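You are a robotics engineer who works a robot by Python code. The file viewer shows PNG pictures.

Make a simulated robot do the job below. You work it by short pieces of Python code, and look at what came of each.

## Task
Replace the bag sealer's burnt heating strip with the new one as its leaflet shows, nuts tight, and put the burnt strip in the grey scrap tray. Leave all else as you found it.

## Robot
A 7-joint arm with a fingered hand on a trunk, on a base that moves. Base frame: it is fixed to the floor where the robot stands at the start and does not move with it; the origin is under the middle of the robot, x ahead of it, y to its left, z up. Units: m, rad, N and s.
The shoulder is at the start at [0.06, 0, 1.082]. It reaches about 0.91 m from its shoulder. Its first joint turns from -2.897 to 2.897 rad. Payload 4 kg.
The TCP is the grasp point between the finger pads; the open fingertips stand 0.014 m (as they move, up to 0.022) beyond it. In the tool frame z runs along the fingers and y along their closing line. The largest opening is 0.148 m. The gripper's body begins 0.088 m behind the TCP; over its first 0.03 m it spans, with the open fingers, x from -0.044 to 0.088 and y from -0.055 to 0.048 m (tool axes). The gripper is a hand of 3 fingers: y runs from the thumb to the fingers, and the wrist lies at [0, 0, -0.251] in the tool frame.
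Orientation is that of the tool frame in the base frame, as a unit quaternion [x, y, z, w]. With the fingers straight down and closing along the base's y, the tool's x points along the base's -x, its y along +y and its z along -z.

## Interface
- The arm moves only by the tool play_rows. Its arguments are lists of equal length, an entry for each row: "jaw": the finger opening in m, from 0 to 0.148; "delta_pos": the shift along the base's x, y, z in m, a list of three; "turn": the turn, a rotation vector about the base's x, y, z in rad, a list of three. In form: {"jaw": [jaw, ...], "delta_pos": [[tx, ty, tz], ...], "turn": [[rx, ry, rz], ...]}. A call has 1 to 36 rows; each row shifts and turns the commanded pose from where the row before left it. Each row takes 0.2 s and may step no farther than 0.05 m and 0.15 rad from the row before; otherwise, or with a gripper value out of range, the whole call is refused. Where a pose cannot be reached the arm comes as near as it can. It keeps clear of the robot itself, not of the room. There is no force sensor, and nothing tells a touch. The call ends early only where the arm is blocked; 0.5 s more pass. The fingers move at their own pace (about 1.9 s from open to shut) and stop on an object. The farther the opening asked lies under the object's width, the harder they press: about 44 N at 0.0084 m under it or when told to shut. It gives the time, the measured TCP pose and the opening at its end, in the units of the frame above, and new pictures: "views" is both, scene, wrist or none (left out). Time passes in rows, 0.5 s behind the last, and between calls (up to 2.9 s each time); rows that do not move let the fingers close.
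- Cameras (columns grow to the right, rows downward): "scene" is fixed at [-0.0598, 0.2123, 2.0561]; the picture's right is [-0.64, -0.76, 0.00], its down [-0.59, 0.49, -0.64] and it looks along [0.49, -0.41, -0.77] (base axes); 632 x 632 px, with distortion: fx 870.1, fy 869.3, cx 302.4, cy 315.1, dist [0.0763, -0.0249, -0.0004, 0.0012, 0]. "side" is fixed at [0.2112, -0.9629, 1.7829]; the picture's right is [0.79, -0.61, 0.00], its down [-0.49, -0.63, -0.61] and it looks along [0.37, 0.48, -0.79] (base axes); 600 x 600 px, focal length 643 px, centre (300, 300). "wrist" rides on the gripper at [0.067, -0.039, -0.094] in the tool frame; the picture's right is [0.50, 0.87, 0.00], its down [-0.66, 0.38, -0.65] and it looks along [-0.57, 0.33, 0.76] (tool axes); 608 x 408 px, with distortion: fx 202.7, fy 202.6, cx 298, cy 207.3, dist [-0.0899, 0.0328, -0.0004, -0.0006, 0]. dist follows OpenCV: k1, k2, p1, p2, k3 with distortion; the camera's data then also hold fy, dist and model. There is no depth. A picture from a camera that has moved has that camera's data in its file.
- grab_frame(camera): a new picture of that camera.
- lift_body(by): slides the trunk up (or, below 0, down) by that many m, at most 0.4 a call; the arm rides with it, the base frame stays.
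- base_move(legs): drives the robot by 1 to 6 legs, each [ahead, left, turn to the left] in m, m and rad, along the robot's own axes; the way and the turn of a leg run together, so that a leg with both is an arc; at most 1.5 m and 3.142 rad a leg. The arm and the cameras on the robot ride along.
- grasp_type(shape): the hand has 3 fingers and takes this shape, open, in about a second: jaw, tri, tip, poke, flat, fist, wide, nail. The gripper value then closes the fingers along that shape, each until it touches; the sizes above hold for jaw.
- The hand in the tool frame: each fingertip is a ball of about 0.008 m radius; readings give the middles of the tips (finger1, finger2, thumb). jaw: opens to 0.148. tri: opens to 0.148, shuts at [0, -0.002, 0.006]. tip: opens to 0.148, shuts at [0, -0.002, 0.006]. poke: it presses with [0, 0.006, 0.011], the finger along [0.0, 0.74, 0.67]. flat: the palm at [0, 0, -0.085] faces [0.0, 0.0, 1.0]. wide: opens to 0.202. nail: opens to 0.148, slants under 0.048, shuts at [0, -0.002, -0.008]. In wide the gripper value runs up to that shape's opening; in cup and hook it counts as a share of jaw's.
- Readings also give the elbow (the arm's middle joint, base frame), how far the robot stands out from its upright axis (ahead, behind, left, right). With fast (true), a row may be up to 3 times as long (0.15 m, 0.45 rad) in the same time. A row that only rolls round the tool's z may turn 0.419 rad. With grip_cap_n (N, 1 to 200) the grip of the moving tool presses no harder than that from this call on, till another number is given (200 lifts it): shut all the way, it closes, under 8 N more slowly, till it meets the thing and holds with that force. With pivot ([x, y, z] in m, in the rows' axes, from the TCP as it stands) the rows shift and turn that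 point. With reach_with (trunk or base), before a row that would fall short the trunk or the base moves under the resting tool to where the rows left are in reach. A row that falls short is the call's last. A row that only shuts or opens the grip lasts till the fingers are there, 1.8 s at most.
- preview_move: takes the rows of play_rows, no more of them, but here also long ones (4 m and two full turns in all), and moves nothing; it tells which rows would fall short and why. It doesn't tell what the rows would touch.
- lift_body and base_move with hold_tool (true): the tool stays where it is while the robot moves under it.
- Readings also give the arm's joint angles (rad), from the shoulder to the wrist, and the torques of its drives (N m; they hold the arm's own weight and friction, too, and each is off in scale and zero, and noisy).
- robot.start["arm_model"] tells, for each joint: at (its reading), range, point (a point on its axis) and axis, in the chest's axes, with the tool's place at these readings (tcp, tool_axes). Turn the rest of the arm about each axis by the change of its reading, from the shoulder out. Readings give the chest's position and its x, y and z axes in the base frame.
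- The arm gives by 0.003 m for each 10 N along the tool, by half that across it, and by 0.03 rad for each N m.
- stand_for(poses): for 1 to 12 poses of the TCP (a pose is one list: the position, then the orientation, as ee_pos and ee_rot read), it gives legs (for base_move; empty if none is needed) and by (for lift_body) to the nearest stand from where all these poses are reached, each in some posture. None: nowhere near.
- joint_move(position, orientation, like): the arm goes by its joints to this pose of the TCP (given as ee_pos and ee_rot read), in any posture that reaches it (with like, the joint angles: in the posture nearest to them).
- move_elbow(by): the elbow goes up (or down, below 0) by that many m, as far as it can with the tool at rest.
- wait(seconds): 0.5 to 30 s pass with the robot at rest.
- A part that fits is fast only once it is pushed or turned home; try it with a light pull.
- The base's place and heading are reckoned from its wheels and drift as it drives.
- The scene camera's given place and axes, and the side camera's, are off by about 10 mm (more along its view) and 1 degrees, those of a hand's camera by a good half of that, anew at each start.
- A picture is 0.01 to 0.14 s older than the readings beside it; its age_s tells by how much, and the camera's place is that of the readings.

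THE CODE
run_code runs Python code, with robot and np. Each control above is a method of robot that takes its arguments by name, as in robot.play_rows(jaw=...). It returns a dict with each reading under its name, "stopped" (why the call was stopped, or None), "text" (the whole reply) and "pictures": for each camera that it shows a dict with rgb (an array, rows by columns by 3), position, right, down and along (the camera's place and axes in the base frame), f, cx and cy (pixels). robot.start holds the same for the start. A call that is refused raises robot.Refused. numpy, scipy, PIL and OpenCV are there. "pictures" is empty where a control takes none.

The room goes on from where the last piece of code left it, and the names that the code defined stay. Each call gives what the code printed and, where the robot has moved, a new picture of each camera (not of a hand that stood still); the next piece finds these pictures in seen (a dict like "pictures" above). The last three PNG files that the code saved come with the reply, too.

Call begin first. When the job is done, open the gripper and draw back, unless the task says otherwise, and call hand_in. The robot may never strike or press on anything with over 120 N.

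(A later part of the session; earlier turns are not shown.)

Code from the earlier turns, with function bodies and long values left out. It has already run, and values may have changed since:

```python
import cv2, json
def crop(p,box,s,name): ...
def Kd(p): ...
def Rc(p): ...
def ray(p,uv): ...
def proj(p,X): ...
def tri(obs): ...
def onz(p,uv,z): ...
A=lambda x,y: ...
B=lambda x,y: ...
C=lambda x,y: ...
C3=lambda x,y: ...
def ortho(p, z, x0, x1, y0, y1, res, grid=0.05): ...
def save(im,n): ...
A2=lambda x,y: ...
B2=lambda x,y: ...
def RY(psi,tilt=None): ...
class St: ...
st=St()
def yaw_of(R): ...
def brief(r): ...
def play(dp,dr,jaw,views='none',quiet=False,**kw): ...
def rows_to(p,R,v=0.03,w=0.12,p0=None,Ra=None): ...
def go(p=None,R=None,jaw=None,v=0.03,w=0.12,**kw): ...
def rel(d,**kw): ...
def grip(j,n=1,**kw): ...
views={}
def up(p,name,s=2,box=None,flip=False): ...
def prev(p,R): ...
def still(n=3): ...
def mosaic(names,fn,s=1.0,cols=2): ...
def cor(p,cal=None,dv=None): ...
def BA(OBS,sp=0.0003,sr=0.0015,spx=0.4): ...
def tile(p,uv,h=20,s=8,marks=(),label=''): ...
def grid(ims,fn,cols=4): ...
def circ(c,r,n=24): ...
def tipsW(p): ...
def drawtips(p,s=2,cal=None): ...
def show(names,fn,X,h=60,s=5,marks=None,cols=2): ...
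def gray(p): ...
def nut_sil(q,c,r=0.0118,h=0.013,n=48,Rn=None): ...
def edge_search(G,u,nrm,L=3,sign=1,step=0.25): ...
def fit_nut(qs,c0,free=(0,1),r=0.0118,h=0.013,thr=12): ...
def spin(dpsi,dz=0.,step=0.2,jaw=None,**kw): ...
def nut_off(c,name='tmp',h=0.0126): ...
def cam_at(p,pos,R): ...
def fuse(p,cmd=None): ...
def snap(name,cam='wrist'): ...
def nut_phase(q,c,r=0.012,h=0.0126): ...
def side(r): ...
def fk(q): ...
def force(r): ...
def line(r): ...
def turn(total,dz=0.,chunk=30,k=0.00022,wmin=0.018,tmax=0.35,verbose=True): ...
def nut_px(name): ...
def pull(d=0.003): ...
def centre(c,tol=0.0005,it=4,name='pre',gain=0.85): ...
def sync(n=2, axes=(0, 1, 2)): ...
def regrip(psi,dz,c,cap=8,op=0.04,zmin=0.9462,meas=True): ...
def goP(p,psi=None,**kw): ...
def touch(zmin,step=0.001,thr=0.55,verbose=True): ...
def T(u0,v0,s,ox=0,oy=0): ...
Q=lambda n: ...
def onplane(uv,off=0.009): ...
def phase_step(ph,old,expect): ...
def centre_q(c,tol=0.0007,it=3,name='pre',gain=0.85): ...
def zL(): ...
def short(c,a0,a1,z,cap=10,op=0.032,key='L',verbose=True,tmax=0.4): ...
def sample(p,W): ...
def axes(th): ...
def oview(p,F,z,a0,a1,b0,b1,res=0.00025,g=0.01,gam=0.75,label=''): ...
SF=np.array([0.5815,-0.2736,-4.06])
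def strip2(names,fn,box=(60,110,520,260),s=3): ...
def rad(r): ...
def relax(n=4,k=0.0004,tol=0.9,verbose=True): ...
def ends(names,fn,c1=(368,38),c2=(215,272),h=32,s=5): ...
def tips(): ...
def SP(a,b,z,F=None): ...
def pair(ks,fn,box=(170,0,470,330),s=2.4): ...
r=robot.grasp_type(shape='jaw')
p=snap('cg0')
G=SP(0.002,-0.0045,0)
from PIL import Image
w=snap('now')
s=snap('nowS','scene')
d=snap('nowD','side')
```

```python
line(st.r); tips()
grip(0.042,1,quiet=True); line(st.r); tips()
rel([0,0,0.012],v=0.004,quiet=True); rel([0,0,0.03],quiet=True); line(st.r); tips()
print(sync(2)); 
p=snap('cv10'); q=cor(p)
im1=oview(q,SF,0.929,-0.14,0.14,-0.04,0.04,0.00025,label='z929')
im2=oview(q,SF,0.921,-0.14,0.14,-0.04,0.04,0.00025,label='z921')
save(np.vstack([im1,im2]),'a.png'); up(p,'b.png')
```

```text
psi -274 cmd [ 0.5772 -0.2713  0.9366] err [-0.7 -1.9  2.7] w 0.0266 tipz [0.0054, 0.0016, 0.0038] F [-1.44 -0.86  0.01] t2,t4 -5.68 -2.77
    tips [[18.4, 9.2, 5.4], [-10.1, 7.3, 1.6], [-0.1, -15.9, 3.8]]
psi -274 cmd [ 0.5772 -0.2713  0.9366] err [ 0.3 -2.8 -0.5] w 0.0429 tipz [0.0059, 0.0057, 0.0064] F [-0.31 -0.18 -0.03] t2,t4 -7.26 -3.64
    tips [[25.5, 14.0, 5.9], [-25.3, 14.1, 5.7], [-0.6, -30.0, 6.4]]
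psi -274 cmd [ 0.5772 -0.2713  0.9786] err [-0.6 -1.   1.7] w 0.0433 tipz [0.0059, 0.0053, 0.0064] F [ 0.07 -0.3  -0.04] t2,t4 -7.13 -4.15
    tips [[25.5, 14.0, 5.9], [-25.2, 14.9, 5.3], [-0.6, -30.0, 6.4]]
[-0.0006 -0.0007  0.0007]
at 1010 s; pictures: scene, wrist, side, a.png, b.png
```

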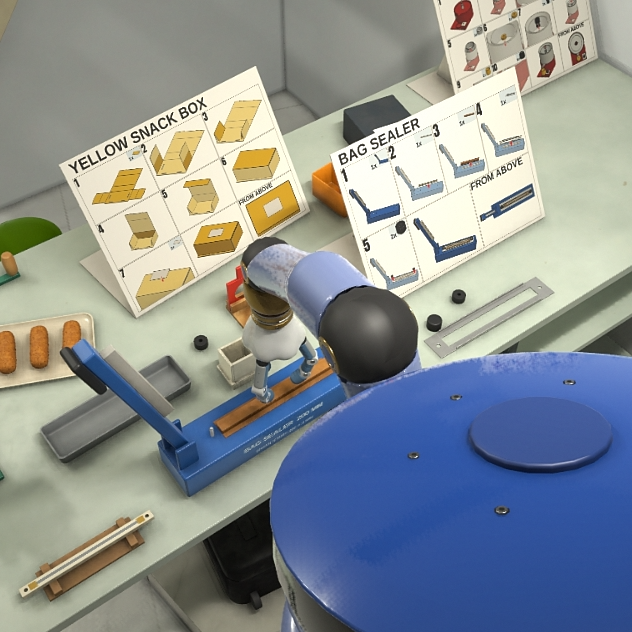

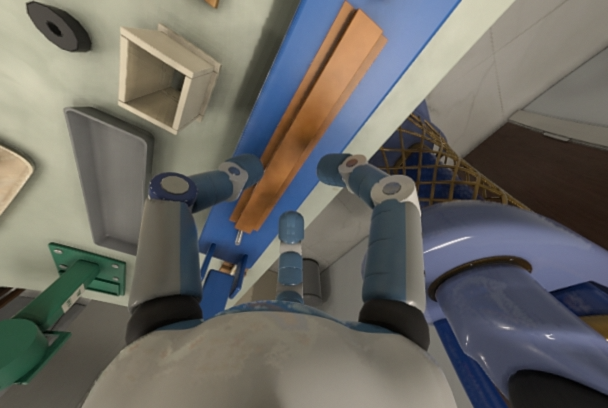

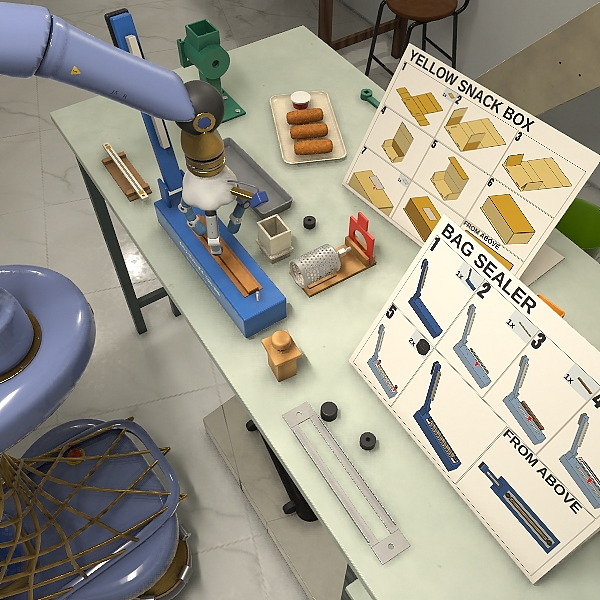

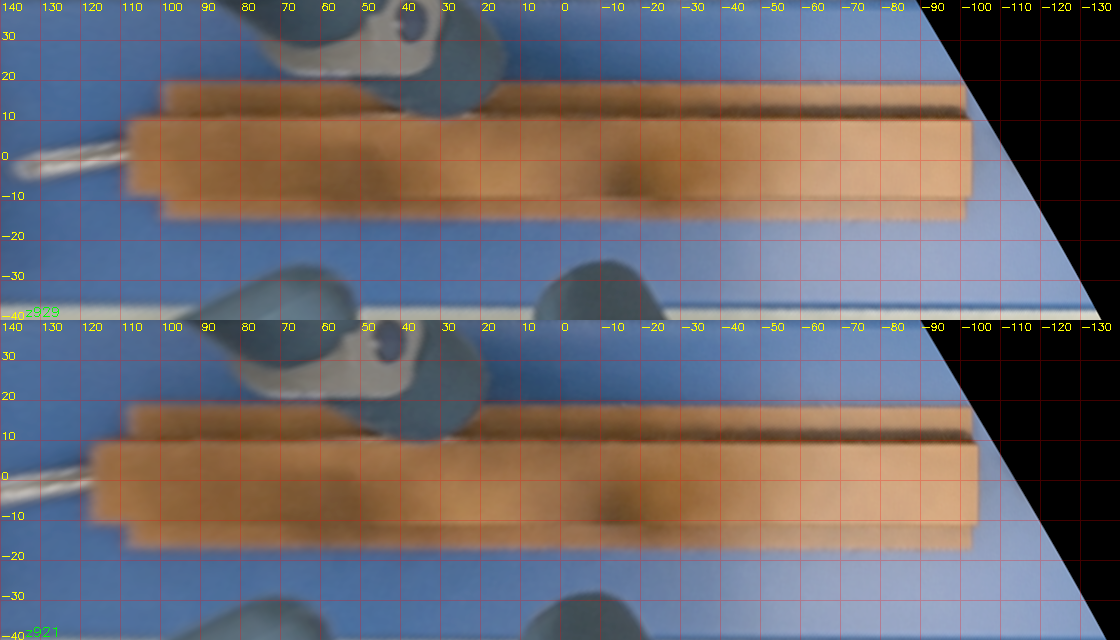

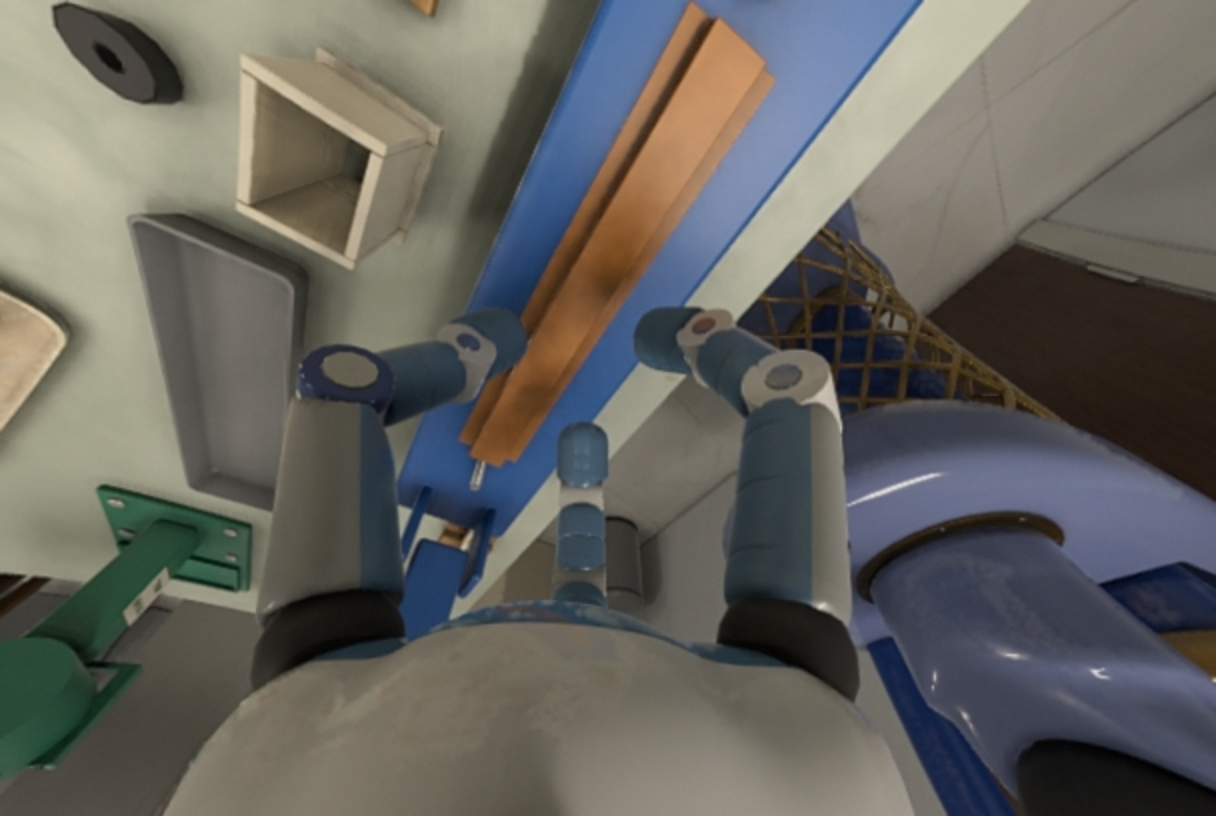

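```python
CC=SP(0.0035,0.001,0.929)
grip(0.037,1,quiet=True,grip_cap_n=3)
T=SP(0.0035,0.001-0.0062,0.950); go(T,v=0.01,quiet=True); print(sync(2)); go(T,quiet=True); print(sync(2)); go(T,quiet=True)
rel([0,0,-0.008],v=0.004,quiet=True); line(st.r); tips()
print(touch(0.934,step=0.001,thr=0.45)); tips()
p=snap('cv11'); pair(['cv11'],'a.png',box=(200,90,420,290),s=4)
```

```text
[ 0.0007 -0.0004 -0.0015]
[-0.0002  0.0001  0.0001]
psi -274 cmd [ 0.5766 -0.2697  0.942 ] err [ 0.4 -0.9  0.7] w 0.0367 tipz [0.0065, 0.0063, 0.0064] F [-0.49  0.01 -0.03] t2,t4 -8.03 -3.69
    tips [[22.2, 13.2, 6.5], [-22.9, 13.2, 6.3], [0.3, -26.4, 6.4]]
psi -274 cmd [ 0.5766 -0.2697  0.941 ] err [ 1.4 -0.5  0.4] w 0.0367 tipz [0.0065, 0.0063, 0.0064] F [-0.26 -0.04 -0.02] t2,t4 -7.7 -3.75
psi -274 cmd [ 0.5766 -0.2697  0.94  ] err [-0.8 -0.6  0.4] w 0.0367 tipz [0.0065, 0.0063, 0.0064] F [-0.34 -0.03 -0.01] t2,t4 -7.71 -3.79
psi -274 cmd [ 0.5766 -0.2697  0.939 ] err [-1.3 -0.2  1. ] w 0.0367 tipz [0.0065, 0.0063, 0.0064] F [-0.04 -0.47 -0.05] t2,t4 -7.42 -4.02
psi -274 cmd [ 0.5766 -0.2697  0.938 ] err [-1.1  0.4 -0.4] w 0.0367 tipz [0.0065, 0.0063, 0.0064] F [-0.42  0.11 -0.01] t2,t4 -7.66 -3.7
psi -274 cmd [ 0.5766 -0.2697  0.937 ] err [ 0.6  1.4 -0.2] w 0.0367 tipz [0.0065, 0.0063, 0.0064] F [ 0.13  0.01 -0.03] t2,t4 -7.9 -3.91
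psi -274 cmd [ 0.5766 -0.2697  0.936 ] err [0.5 1.4 0.8] w 0.0367 tipz [0.0065, 0.0063, 0.0064] F [-0.07  0.37  0.  ] t2,t4 -7.81 -3.89
psi -274 cmd [ 0.5766 -0.2697  0.935 ] err [0.5 1.5 1.5] w 0.0368 tipz [0.0065, 0.0063, 0.0064] F [-1.05  0.08 -0.02] t2,t4 -6.68 -3.33
True
    tips [[22.2, 13.2, 6.5], [-22.9, 13.2, 6.3], [0.3, -26.4, 6.4]]
at 1018 s; pictures: scene, wrist, side, a.png
```

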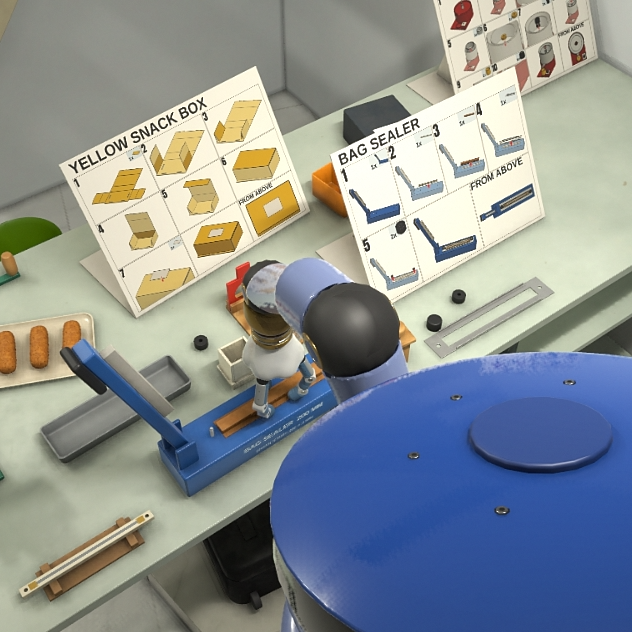

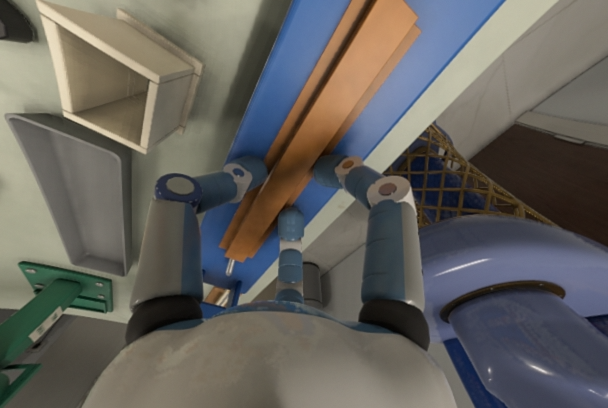

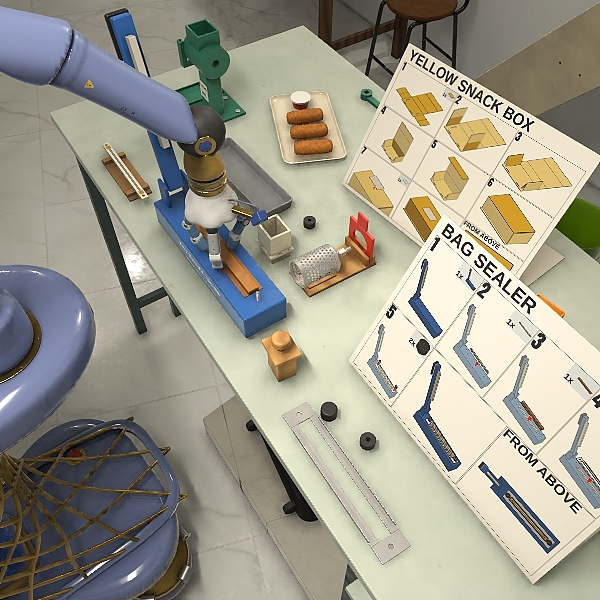

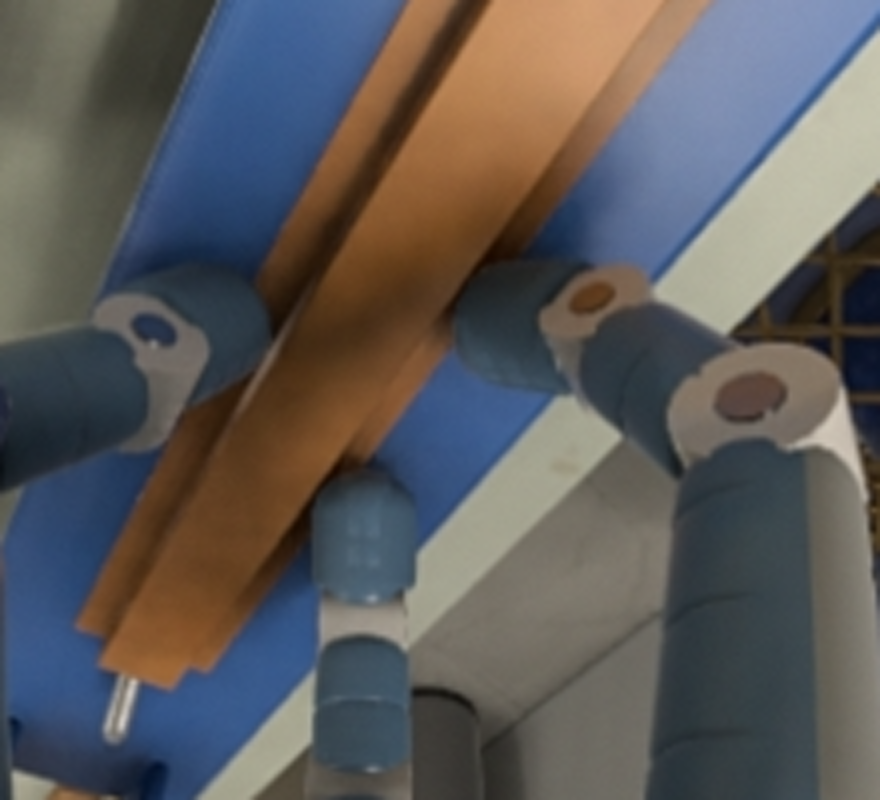

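```python
rel([0,0,0.0006],quiet=True); line(st.r)
grip(0.0,1,quiet=True,grip_cap_n=3); line(st.r); tips()
for i in range(3):
    still(4); line(st.r); tips()
p=snap('cv12'); pair(['cv11','cv12'],'a.png',box=(200,90,420,290),s=3)
```

```text
psi -274 cmd [ 0.5766 -0.2697  0.9356] err [0.5 1.5 1. ] w 0.0368 tipz [0.0065, 0.0063, 0.0064] F [-0.46  0.23  0.  ] t2,t4 -6.99 -3.51
psi -274 cmd [ 0.5766 -0.2697  0.9356] err [0.3 1.4 1.2] w 0.028 tipz [0.006, 0.0063, 0.0057] F [-0.89  0.07  0.05] t2,t4 -7.28 -3.44
    tips [[16.9, 9.4, 6.0], [-16.8, 10.2, 6.3], [0.0, -23.4, 5.7]]
psi -274 cmd [ 0.5766 -0.2697  0.9356] err [-0.6  0.1  1.2] w 0.0239 tipz [0.0064, 0.0048, 0.0049] F [-3.34 -2.25 -0.06] t2,t4 -7.17 -4.07
    tips [[6.1, 7.8, 6.4], [-14.7, 7.7, 4.8], [0.2, -24.5, 4.9]]
psi -274 cmd [ 0.5766 -0.2697  0.9356] err [-0.7  0.1  1.2] w 0.0232 tipz [0.0064, 0.004, 0.0049] F [-2.93 -1.65 -0.02] t2,t4 -7.35 -4.1
    tips [[6.1, 7.8, 6.4], [-13.9, 8.7, 4.0], [0.2, -24.5, 4.9]]
psi -274 cmd [ 0.5766 -0.2697  0.9356] err [-0.7  0.1  1.2] w 0.0232 tipz [0.0064, 0.004, 0.0049] F [-2.91 -1.7  -0.03] t2,t4 -7.22 -4.15
    tips [[6.1, 7.8, 6.4], [-13.9, 8.7, 4.0], [0.2, -24.5, 4.9]]
at 1023 s; pictures: scene, wrist, side, a.png
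```

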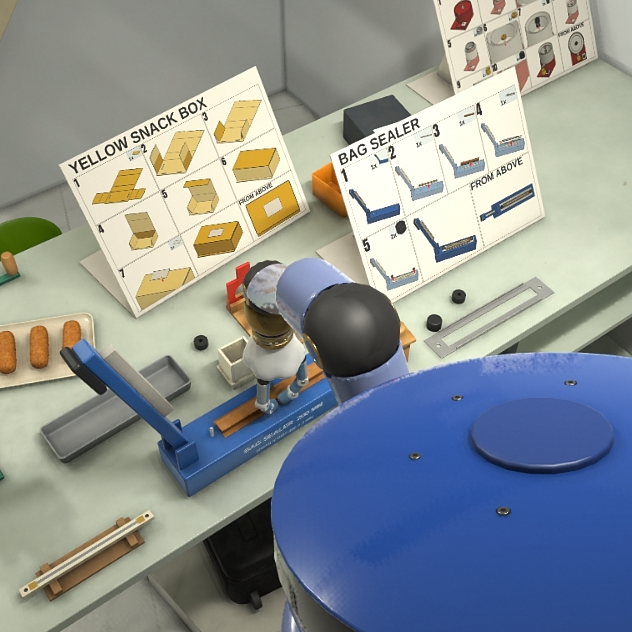

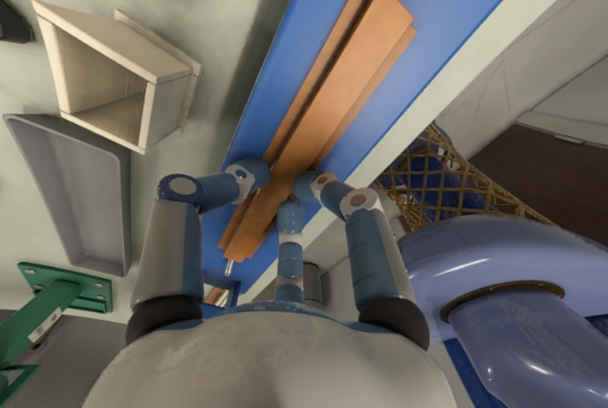

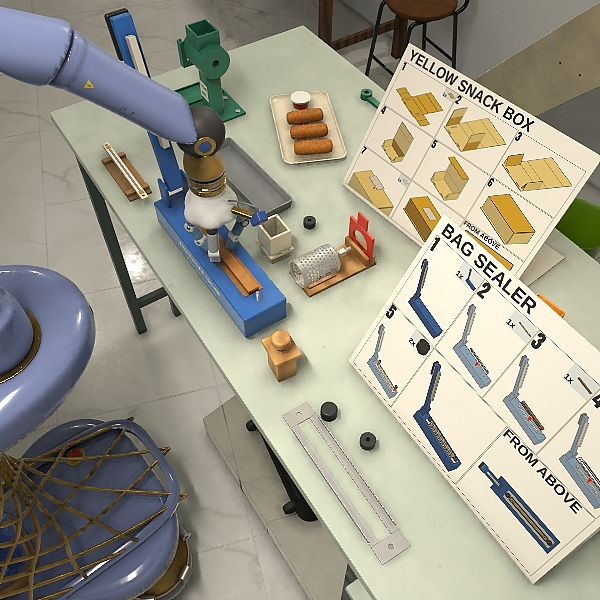

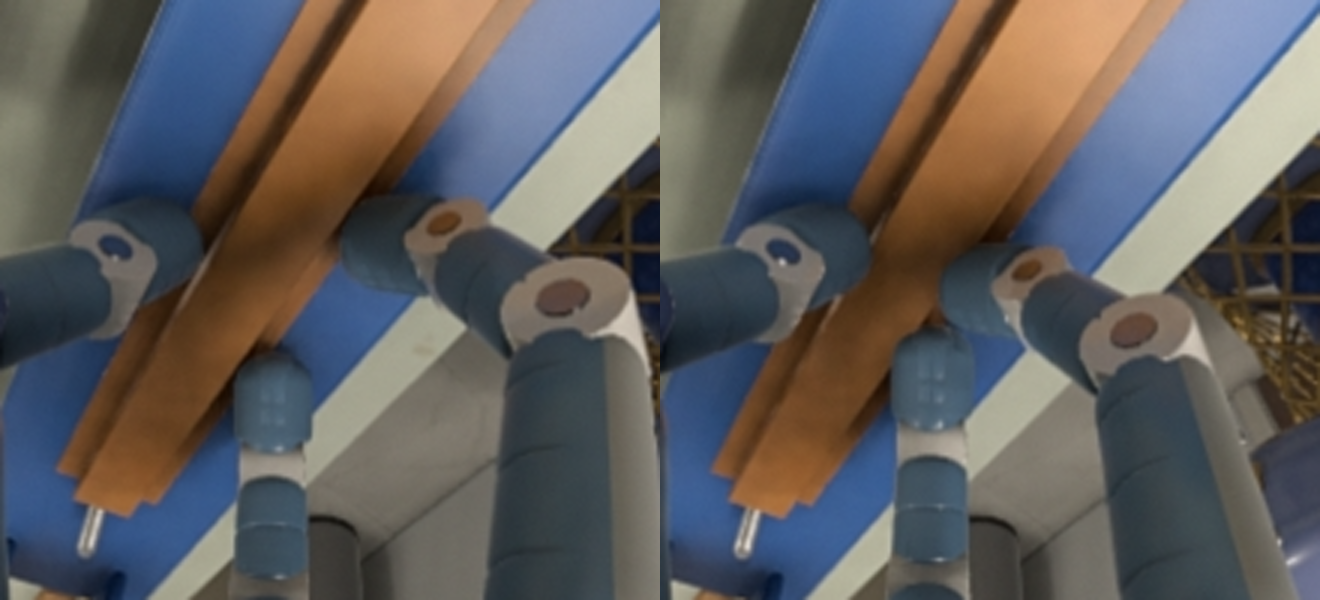

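```python
relax(4); tips(); snap('cv13')
for i in range(2):
    rel([0,0,0.002],quiet=True); line(st.r); tips(); snap('cv%d'%(14+i))
pair(['cv13','cv14','cv15'],'a.png',box=(200,0,430,290),s=2)
```

```text
psi -274 cmd [ 0.5754 -0.2704  0.9356] err [-0.5 -0.5  1.9] w 0.0233 tipz [0.0067, 0.0038, 0.0057] F [-1.19 -1.42 -0.06] t2,t4 -7.25 -3.16
   r [ 7.9 16.2 24.2]
psi -274 cmd [ 0.5749 -0.271   0.9356] err [-0.2 -0.2  1.8] w 0.0232 tipz [0.0067, 0.0038, 0.0063] F [-0.66 -0.9  -0.04] t2,t4 -7.08 -3.08
   r [ 7.9 16.2 24.3]
psi -274 cmd [ 0.5747 -0.2714  0.9356] err [-0.1  0.1  1.8] w 0.0233 tipz [0.0067, 0.0038, 0.0063] F [-0.31 -0.62 -0.04] t2,t4 -7.05 -2.9
   r [ 7.9 16.2 24.3]
    tips [[4.5, 6.5, 6.7], [-14.1, 7.9, 3.8], [-0.1, -24.3, 6.3]]
psi -274 cmd [ 0.5747 -0.2714  0.9376] err [-0.6 -0.4 -0.3] w 0.0227 tipz [0.0053, 0.0045, 0.0063] F [ 0.13 -0.09 -0.04] t2,t4 -7.29 -3.43
    tips [[4.9, 6.5, 5.3], [-12.9, 7.7, 4.5], [-0.1, -24.3, 6.3]]
psi -274 cmd [ 0.5747 -0.2714  0.9396] err [-2.   0.1  0.5] w 0.0227 tipz [0.0056, 0.0048, 0.0061] F [0.14 0.49 0.05] t2,t4 -7.65 -3.92
    tips [[3.3, 4.9, 5.6], [-12.8, 6.9, 4.8], [-0.1, -23.9, 6.1]]
at 1025 s; pictures: scene, wrist, side, a.png
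```

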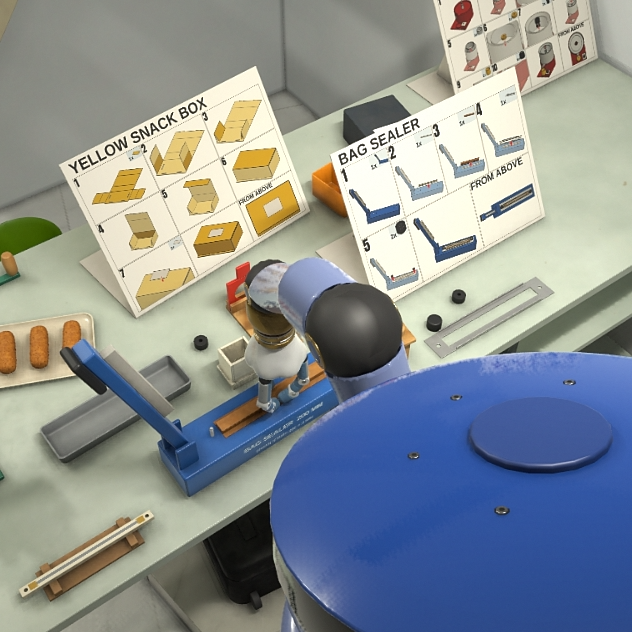

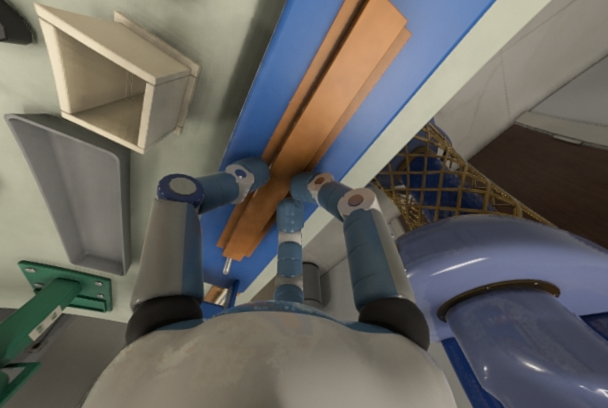

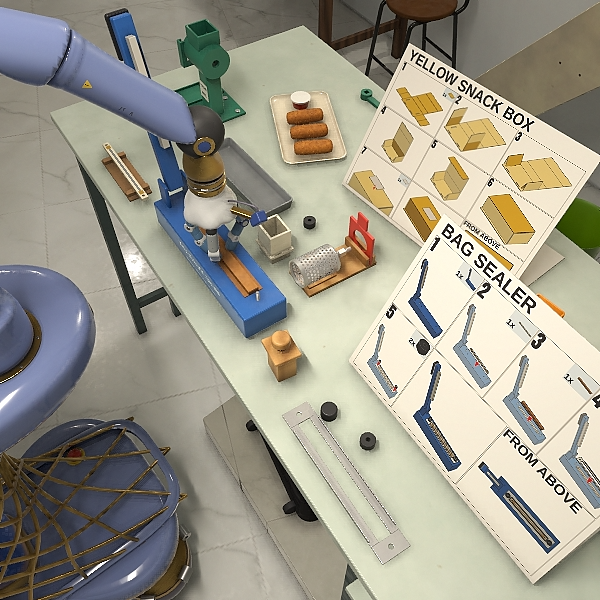

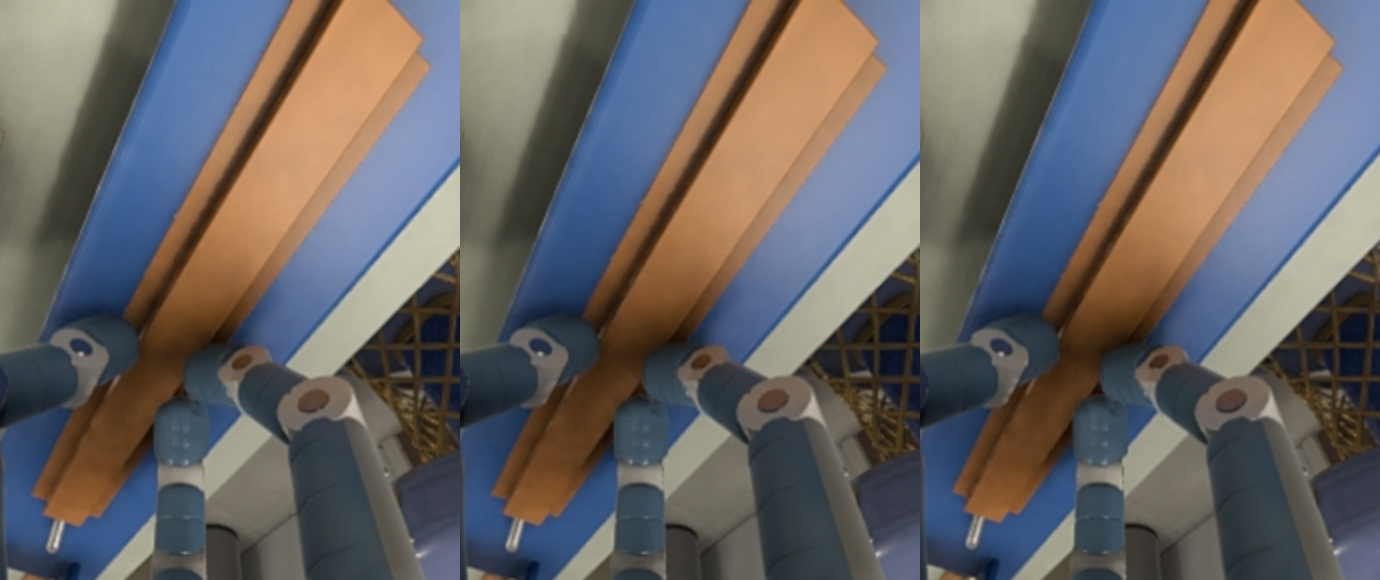

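```python
rel([0,0,0.003],quiet=True); line(st.r); tips(); snap('cv16')
ks=['cv13','cv15','cv16']
grid([tile(views[k],(395,35),36,5,label=k) for k in ks]+[tile(views[k],(235,250),36,5,label=k) for k in ks]+[tile(views[k],(285,180),36,5,label=k) for k in ks],'a.png',3)
```

```text
psi -274 cmd [ 0.5747 -0.2714  0.9426] err [-1.4 -0.4 -1.4] w 0.0216 tipz [0.0056, 0.0048, 0.0054] F [-1.07 -0.08 -0.02] t2,t4 -7.67 -4.25
    tips [[3.3, 4.9, 5.6], [-12.8, 6.9, 4.8], [-0.1, -22.4, 5.4]]
at 1026 s; pictures: scene, wrist, side, a.png
```

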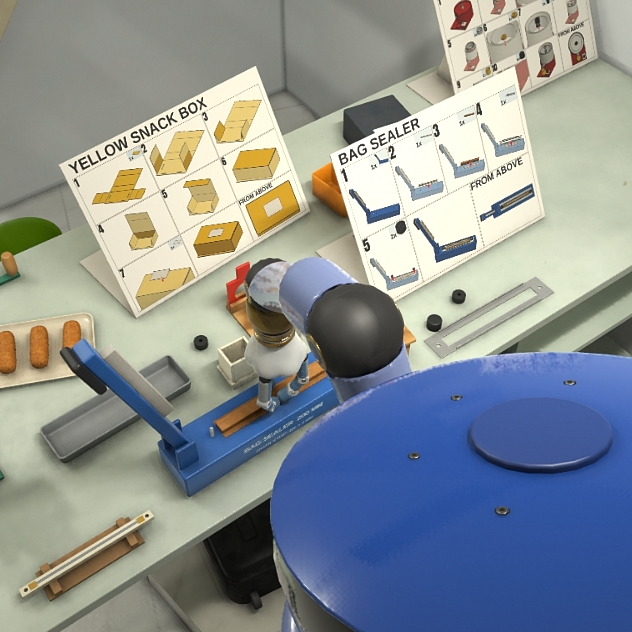

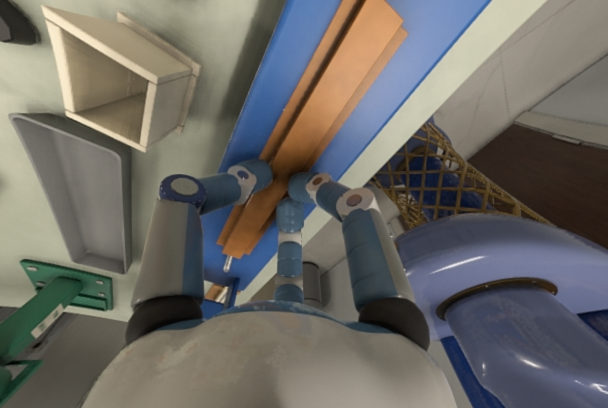

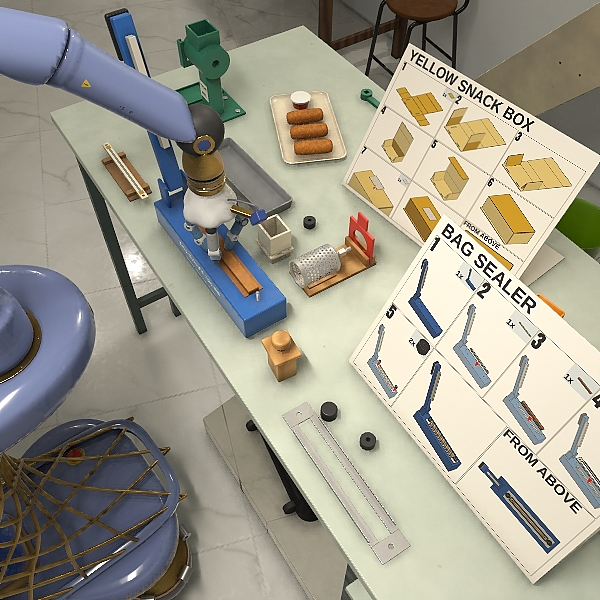

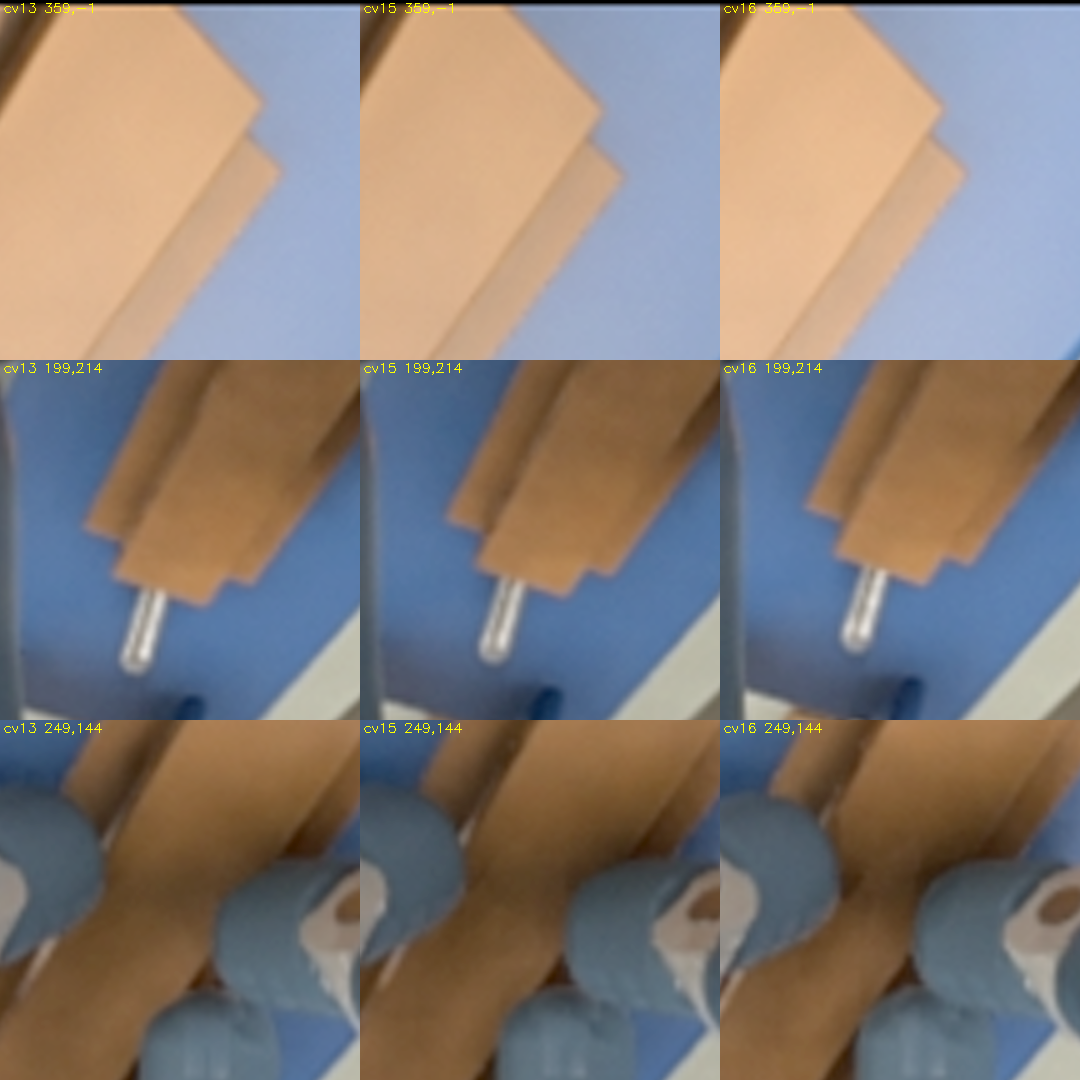

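```python
grip(0.04,1,quiet=True,grip_cap_n=5); line(st.r)
rel([0,0,0.012],v=0.004,quiet=True); rel([0,0,0.04],quiet=True)
r=robot.grasp_type(shape='nail'); st.r=r; st.jaw=0.148; print(r['text'][:1500])
for w_ in (0.048,0.036,0.026,0.012,0.0):
    grip(w_,1,quiet=True,grip_cap_n=20); still(3); print(w_,st.r['grip_width']); tips(); snap('nl%d'%round(w_*1000))
grid([tile(views[k],(290,185),60,4,label=k) for k in ('nl48','nl36','nl26','nl0')],'a.png',2)
grip(0.036,1,quiet=True,grip_cap_n=5)
```

```text
psi -274 cmd [ 0.5747 -0.2714  0.9426] err [-1.1 -0.1  0. ] w 0.0404 tipz [0.0056, 0.0055, 0.0063] F [-0.2   0.01 -0.03] t2,t4 -7.67 -3.88
clock: 1029.4
ee_pos: [0.5744, -0.2712, 0.9937]
ee_rot: [-0.683, 0.73, -0.001, -0.001]
grip_width: 0.1372
shape: nail
fingertips: [[0.0696, 0.0404, 0.0062], [-0.0695, 0.0402, 0.006], [-0.0002, -0.0805, 0.0056]]
joint angles: [-0.215, 0.257, -0.452, 1.953, 0.133, 0.962, 2.909]
joint torques: [0.24, -7.11, -0.78, -4.21, 0.01, -0.1, -0.04]
elbow: [0.3017, -0.1913, 1.4029]
trunk travel left (down, up): [-0.517, 0.073]
robot x, y, heading: [0.1233, -0.1994, 0.002]
stands out: [0.544, 0.341, 0.313, 0.295]
chest position: [0.1227, -0.1985, 1.0831]
chest axes: [[1.0, 0.0014, 0.0], [-0.0014, 1.0, -0.0001], [0.0, 0.0001, 1.0]]
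0.048 0.0484
    tips [[27.7, 15.6, -8.4], [-27.7, 16.3, -7.4], [0.3, -32.2, -7.5]]
0.036 0.0356
    tips [[22.3, 13.4, -7.9], [-21.9, 12.8, -8.1], [0.0, -25.5, -8.0]]
0.026 0.0252
    tips [[18.2, 10.2, -8.2], [-17.6, 10.1, -7.7], [0.1, -20.8, -7.9]]
0.012 0.0113
    tips [[11.4, 7.1, -7.9], [-12.6, 6.8, -8.4], [-0.4, -12.0, -7.8]]
0.0 0.0
    tips [[6.0, 4.5, -7.7], [-5.5, 3.9, -8.2], [0.5, -4.6, -8.9]]
at 1041 s; pictures: scene, wrist, side, a.png
```

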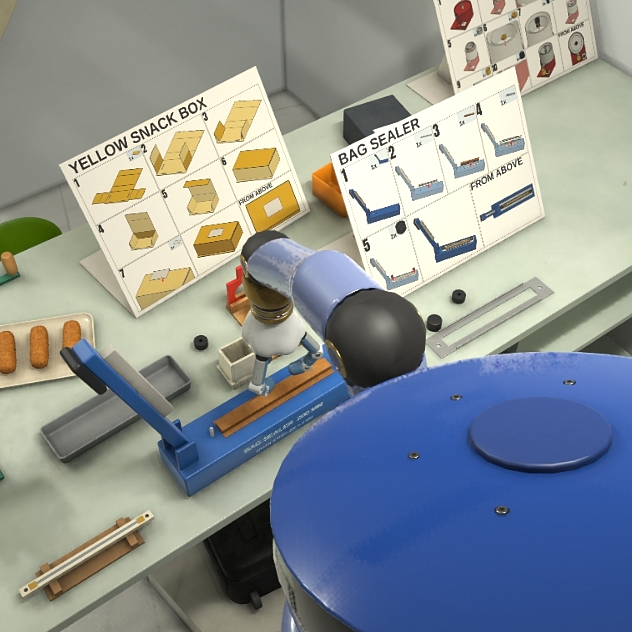

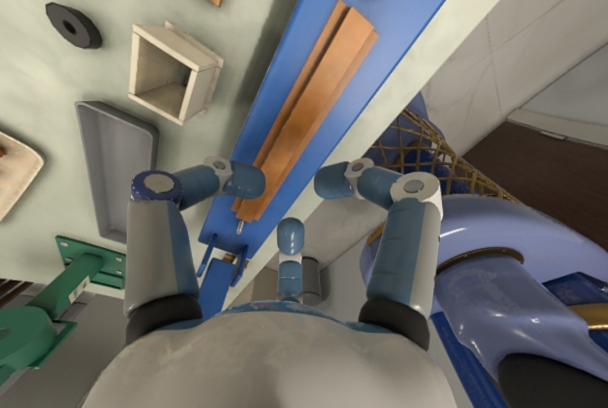

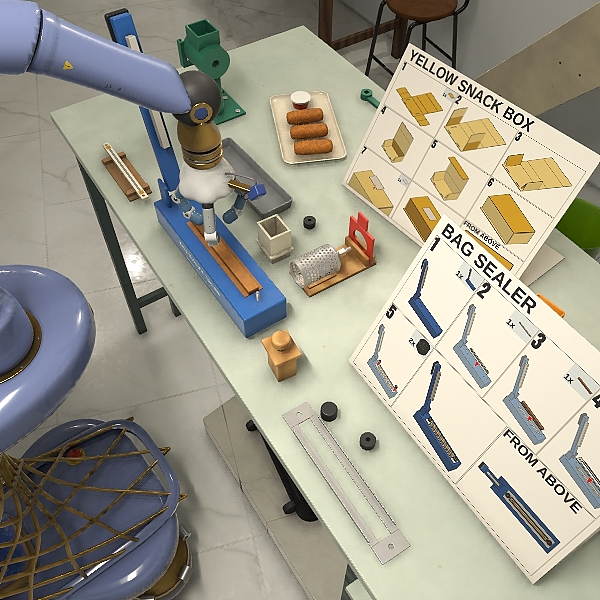

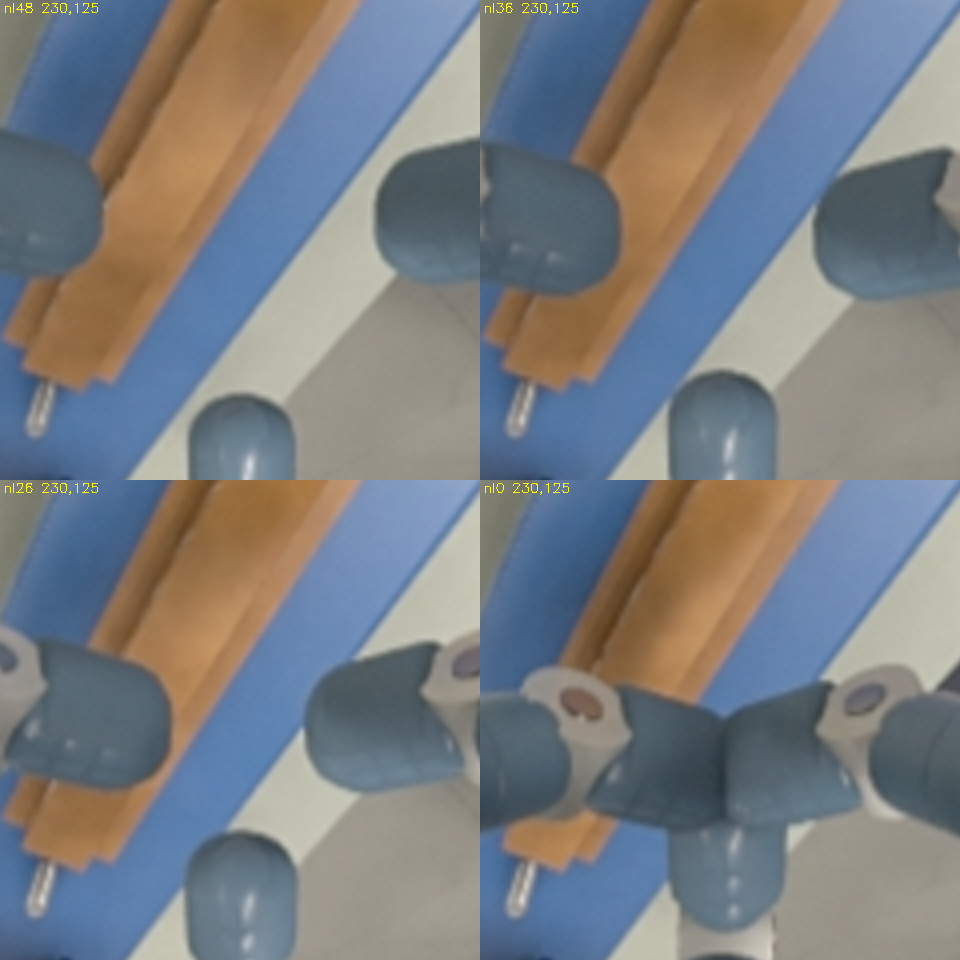

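```python
ks=list(views.keys())
i0=ks.index('fg1')
for k in ks[i0-3:]:
    v=views[k]
    if 'tips' in v and 'raw' in v:
        P=v['ee_pos']; d=P[:2]-np.array(SF[:2]); e_,n_=axes(SF[2])
        print(k,np.round(P,4),'a,b',np.round([d@e_[:2]*1000,d@n_[:2]*1000],1),(np.array(v['tips'])*1000).round(1).tolist())
```

```text
f1 [ 0.6005 -0.2735  0.9896] a,b [ 1.5 19. ] [[54.0, 31.8, 5.7], [-53.8, 30.4, 6.2], [-0.2, -63.5, 6.1]]
f2 [ 0.5545 -0.2779  0.9846] a,b [ -6.2 -26.6] [[54.0, 31.8, 5.7], [-53.8, 30.4, 6.2], [-0.2, -63.5, 6.1]]
fg0 [ 0.5707 -0.3026  0.9381] a,b [-29.7  -8.7] [[43.6, 24.5, 5.1], [-43.6, 24.6, 6.4], [0.5, -49.8, 5.8]]
fg1 [ 0.5689 -0.3014  0.9348] a,b [-28.6 -10.6] [[30.4, 18.1, 4.9], [-26.9, 17.0, 5.7], [0.2, -41.2, 6.0]]
fg2 [ 0.568  -0.3002  0.9388] a,b [-27.5 -11.6] [[30.1, 17.0, 5.0], [-26.9, 17.0, 5.7], [0.0, -42.5, 5.5]]
fl0 [ 0.5682 -0.3004  0.9417] a,b [-27.7 -11.4] [[25.6, 18.0, 3.9], [-22.7, 17.0, 3.8], [0.4, -40.4, 6.8]]
fl1 [ 0.5682 -0.3001  0.9451] a,b [-27.4 -11.4] [[25.6, 18.0, 3.9], [-22.7, 17.0, 3.8], [0.4, -40.4, 6.8]]
fl2 [ 0.5682 -0.3009  0.9479] a,b [-28.2 -11.4] [[25.6, 18.0, 3.9], [-22.7, 17.0, 3.8], [0.4, -40.4, 6.8]]
fl3 [ 0.5683 -0.3006  0.9502] a,b [-27.9 -11.2] [[25.6, 18.0, 3.9], [-22.7, 17.0, 3.8], [0.4, -40.4, 6.8]]
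fl4 [ 0.5684 -0.3006  0.9539] a,b [-27.9 -11.1] [[25.6, 18.0, 3.9], [-22.7, 17.0, 3.8], [0.4, -40.4, 6.8]]
fl5 [ 0.568  -0.3005  0.9562] a,b [-27.8 -11.5] [[25.6, 18.0, 3.9], [-22.2, 18.2, 3.5], [0.4, -40.4, 6.8]]
fp0 [ 0.4677 -0.7244  0.9086] a,b [-457.7  -81.6] [[24.5, 18.8, 3.5], [-22.1, 18.4, 5.0], [-0.1, -39.1, 6.1]]
fp1 [ 0.4748 -0.7255  0.8787] a,b [-458.3  -74.4] [[26.1, 17.4, 3.9], [-21.5, 17.7, 3.7], [-0.1, -39.1, 6.1]]
fp2 [ 0.477  -0.6953  0.8803] a,b [-428.   -74.3] [[44.2, 27.0, 5.7], [-45.2, 25.4, 6.3], [-0.4, -52.1, 7.1]]
fp3 [ 0.477  -0.6955  0.8744] a,b [-428.3  -74.4] [[27.2, 16.1, 7.1], [-26.7, 16.2, 6.5], [-0.2, -45.0, 5.6]]
fp4 [ 0.4772 -0.6957  0.8798] a,b [-428.5  -74.1] [[5.7, 1.6, 5.1], [-6.5, 1.9, 5.4], [0.4, -46.9, 4.9]]
fp5 [ 0.4748 -0.7241  0.8811] a,b [-456.9  -74.5] [[6.2, 2.6, 7.6], [-5.8, 2.5, 7.0], [0.3, -7.7, 5.7]]
fv0 [ 0.4744 -0.7239  0.9208] a,b [-456.8  -74.9] [[54.0, 31.0, 6.0], [-54.3, 31.5, 5.9], [-0.4, -63.4, 5.5]]
fv1 [ 0.4995 -0.7009  0.9291] a,b [-432.   -51.6] [[54.0, 31.0, 6.0], [-54.3, 31.5, 5.9], [-0.4, -63.4, 5.5]]
fv2 [ 0.4758 -0.6998  0.9293] a,b [-432.6  -75.2] [[54.0, 31.0, 6.0], [-54.3, 31.5, 5.9], [-0.4, -63.4, 5.5]]
fv3 [ 0.4776 -0.6958  0.9246] a,b [-428.5  -73.7] [[53.6, 31.9, 6.2], [-53.3, 31.5, 6.4], [0.5, -62.7, 5.3]]
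fv4 [ 0.5008 -0.6583  0.9301] a,b [-389.5  -53.3] [[53.6, 31.9, 6.2], [-53.3, 31.5, 6.4], [0.5, -62.7, 5.3]]
k1 [ 0.5497 -0.3303  0.9836] a,b [-58.8 -27.7] [[71.2, 40.7, 6.2], [-70.5, 41.4, 5.5], [0.0, -81.5, 6.0]]
k2 [ 0.5851 -0.3693  0.9758] a,b [-95.2  10.4] [[71.2, 40.7, 6.2], [-70.5, 41.4, 5.5], [0.0, -81.5, 6.0]]
k3 [ 0.5851 -0.2998  0.9756] a,b [-25.8   5.4] [[71.2, 40.7, 6.2], [-70.5, 41.4, 5.5], [0.0, -81.5, 6.0]]
k4 [ 0.5493 -0.3502  0.9745] a,b [-78.7 -26.7] [[71.2, 40.7, 6.2], [-70.5, 41.4, 5.5], [0.0, -81.5, 6.0]]
k5 [ 0.5759 -0.3834  0.9751] a,b [-110.     2.1] [[71.2, 40.7, 6.2], [-70.5, 41.4, 5.5], [0.0, -81.5, 6.0]]
k6 [ 0.5695 -0.3869  0.9756] a,b [-113.9   -4. ] [[71.2, 40.7, 6.2], [-70.5, 41.4, 5.5], [0.0, -81.5, 6.0]]
cg0 [ 0.5763 -0.2729  0.9554] a,b [ 0.3 -5.3] [[28.5, 17.3, 5.5], [-28.2, 16.4, 6.1], [-0.8, -33.8, 6.0]]
cg1 [ 0.5734 -0.284   0.9208] a,b [-10.9  -7.4] [[26.7, 15.5, -9.2], [-26.8, 15.4, -9.0], [0.1, -31.3, -7.7]]
cg2 [ 0.5765 -0.2726  0.9384] a,b [ 0.7 -5.1] [[18.4, 9.2, 5.4], [-10.1, 7.3, 1.6], [-0.1, -15.9, 3.8]]
cg3 [ 0.5721 -0.2849  0.9264] a,b [-11.9  -8.6] [[3.9, 5.0, -9.2], [-13.3, 7.3, -9.9], [0.1, -27.8, -7.7]]
cg4 [ 0.5686 -0.2842  0.9269] a,b [-11.5 -12.1] [[3.2, 3.0, -10.7], [-11.8, 6.7, -10.4], [0.2, -29.4, -8.6]]
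cl0 [ 0.5684 -0.2834  0.9298] a,b [-10.7 -12.4] [[3.6, 1.5, -9.1], [-12.8, 7.1, -8.9], [0.5, -29.9, -9.4]]
cl1 [ 0.5675 -0.2836  0.9328] a,b [-10.9 -13.3] [[5.1, 1.5, -8.3], [-7.2, 4.1, -6.7], [0.2, -30.7, -7.6]]
now [ 0.5765 -0.2726  0.9384] a,b [ 0.7 -5.1] [[18.4, 9.2, 5.4], [-10.1, 7.3, 1.6], [-0.1, -15.9, 3.8]]
cv10 [ 0.5767 -0.2716  0.9791] a,b [ 1.7 -4.9] [[25.5, 14.0, 5.9], [-25.2, 14.9, 5.3], [-0.6, -30.0, 6.4]]
cv11 [ 0.5768 -0.269   0.936 ] a,b [ 4.2 -5. ] [[22.2, 13.2, 6.5], [-22.9, 13.2, 6.3], [0.3, -26.4, 6.4]]
cv12 [ 0.576  -0.27    0.9365] a,b [ 3.2 -5.7] [[6.1, 7.8, 6.4], [-13.9, 8.7, 4.0], [0.2, -24.5, 4.9]]
cv13 [ 0.5746 -0.271   0.9369] a,b [ 2.1 -7. ] [[4.5, 6.5, 6.7], [-14.1, 7.9, 3.8], [-0.1, -24.3, 6.3]]
cv14 [ 0.5741 -0.2716  0.9374] a,b [ 1.5 -7.6] [[4.9, 6.5, 5.3], [-12.9, 7.7, 4.5], [-0.1, -24.3, 6.3]]
cv15 [ 0.5737 -0.2715  0.94  ] a,b [ 1.5 -7.9] [[3.3, 4.9, 5.6], [-12.8, 6.9, 4.8], [-0.1, -23.9, 6.1]]
cv16 [ 0.5735 -0.2716  0.9419] a,b [ 1.4 -8.1] [[3.3, 4.9, 5.6], [-12.8, 6.9, 4.8], [-0.1, -22.4, 5.4]]
nl48 [ 0.575  -0.2714  0.9936] a,b [ 1.7 -6.7] [[27.7, 15.6, -8.4], [-27.7, 16.3, -7.4], [0.3, -32.2, -7.5]]
nl36 [ 0.575  -0.2714  0.9936] a,b [ 1.7 -6.7] [[22.3, 13.4, -7.9], [-21.9, 12.8, -8.1], [0.0, -25.5, -8.0]]
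nl26 [ 0.575  -0.2714  0.9936] a,b [ 1.8 -6.7] [[18.2, 10.2, -8.2], [-17.6, 10.1, -7.7], [0.1, -20.8, -7.9]]
nl12 [ 0.575  -0.2714  0.9936] a,b [ 1.7 -6.7] [[11.4, 7.1, -7.9], [-12.6, 6.8, -8.4], [-0.4, -12.0, -7.8]]
nl0 [ 0.575  -0.2714  0.9936] a,b [ 1.7 -6.7] [[6.0, 4.5, -7.7], [-5.5, 3.9, -8.2], [0.5, -4.6, -8.9]]
at 1041 s; pictures: none, as the robot has not moved
```

```python
grip(0.047,1,quiet=True,grip_cap_n=5)
T=SP(0.0035,0.001-0.007,0.965); go(T,v=0.01,quiet=True); print(sync(2)); go(T,quiet=True)
p=snap('cv20'); q=cor(p)
im1=oview(q,SF,0.929,-0.14,0.14,-0.04,0.04,0.00025,label='z929')
T=SP(0.0035,0.001-0.007,0.938); go(T,v=0.01,quiet=True); print(sync(2)); go(T,quiet=True); print(sync(2)); go(T,quiet=True)
rel([0,0,-0.012],v=0.004,quiet=True); line(st.r); tips()
print(touch(0.9195,step=0.001,thr=0.45)); tips()
p=snap('cv21'); q=cor(p)
im2=oview(q,SF,0.921,-0.14,0.14,-0.04,0.04,0.00025,label='z921')
save(np.vstack([im1,im2]),'b.png')
pair(['cv21'],'a.png',box=(200,90,420,290),s=4)
```

```text
[-0.0001 -0.0001 -0.0012]
[-0.0007  0.0007  0.0011]
[ 0.0001 -0.0011  0.0006]
psi -274 cmd [ 0.5758 -0.2697  0.926 ] err [ 0.3  1.4 -0.5] w 0.049 tipz [-0.0084, -0.0086, -0.0082] F [-0.45  0.01 -0.01] t2,t4 -8.27 -3.6
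    tips [[27.9, 15.9, -8.4], [-27.3, 15.9, -8.6], [0.3, -31.3, -8.2]]
psi -274 cmd [ 0.5758 -0.2697  0.925 ] err [0.7 0.4 0.3] w 0.049 tipz [-0.0084, -0.0086, -0.0082] F [-0.35 -0.03 -0.01] t2,t4 -7.82 -3.6
psi -274 cmd [ 0.5758 -0.2697  0.924 ] err [ 0.2  1.2 -1.2] w 0.049 tipz [-0.0084, -0.0086, -0.0082] F [-0.35 -0.05 -0.04] t2,t4 -8.22 -3.6
psi -274 cmd [ 0.5758 -0.2697  0.923 ] err [-0.6  1.5  0. ] w 0.0483 tipz [-0.0084, -0.0086, -0.0082] F [0.28 0.54 0.05] t2,t4 -7.72 -3.93
psi -274 cmd [ 0.5758 -0.2697  0.922 ] err [-0.5  1.6  0.9] w 0.0483 tipz [-0.0084, -0.0086, -0.0082] F [-0.69 -0.29 -0.  ] t2,t4 -7.64 -3.59
psi -274 cmd [ 0.5758 -0.2697  0.921 ] err [0.5 0.6 0.7] w 0.0482 tipz [-0.0084, -0.0086, -0.0082] F [-0.94 -0.18 -0.01] t2,t4 -6.9 -3.38
psi -274 cmd [ 0.5758 -0.2697  0.92  ] err [0.4 0.6 1.3] w 0.0481 tipz [-0.0084, -0.0086, -0.0082] F [-0.74  0.24  0.02] t2,t4 -6.78 -3.03
True
    tips [[27.9, 15.9, -8.4], [-27.3, 15.9, -8.6], [0.3, -31.3, -8.2]]
at 1052 s; pictures: scene, wrist, side, b.png, a.png
```

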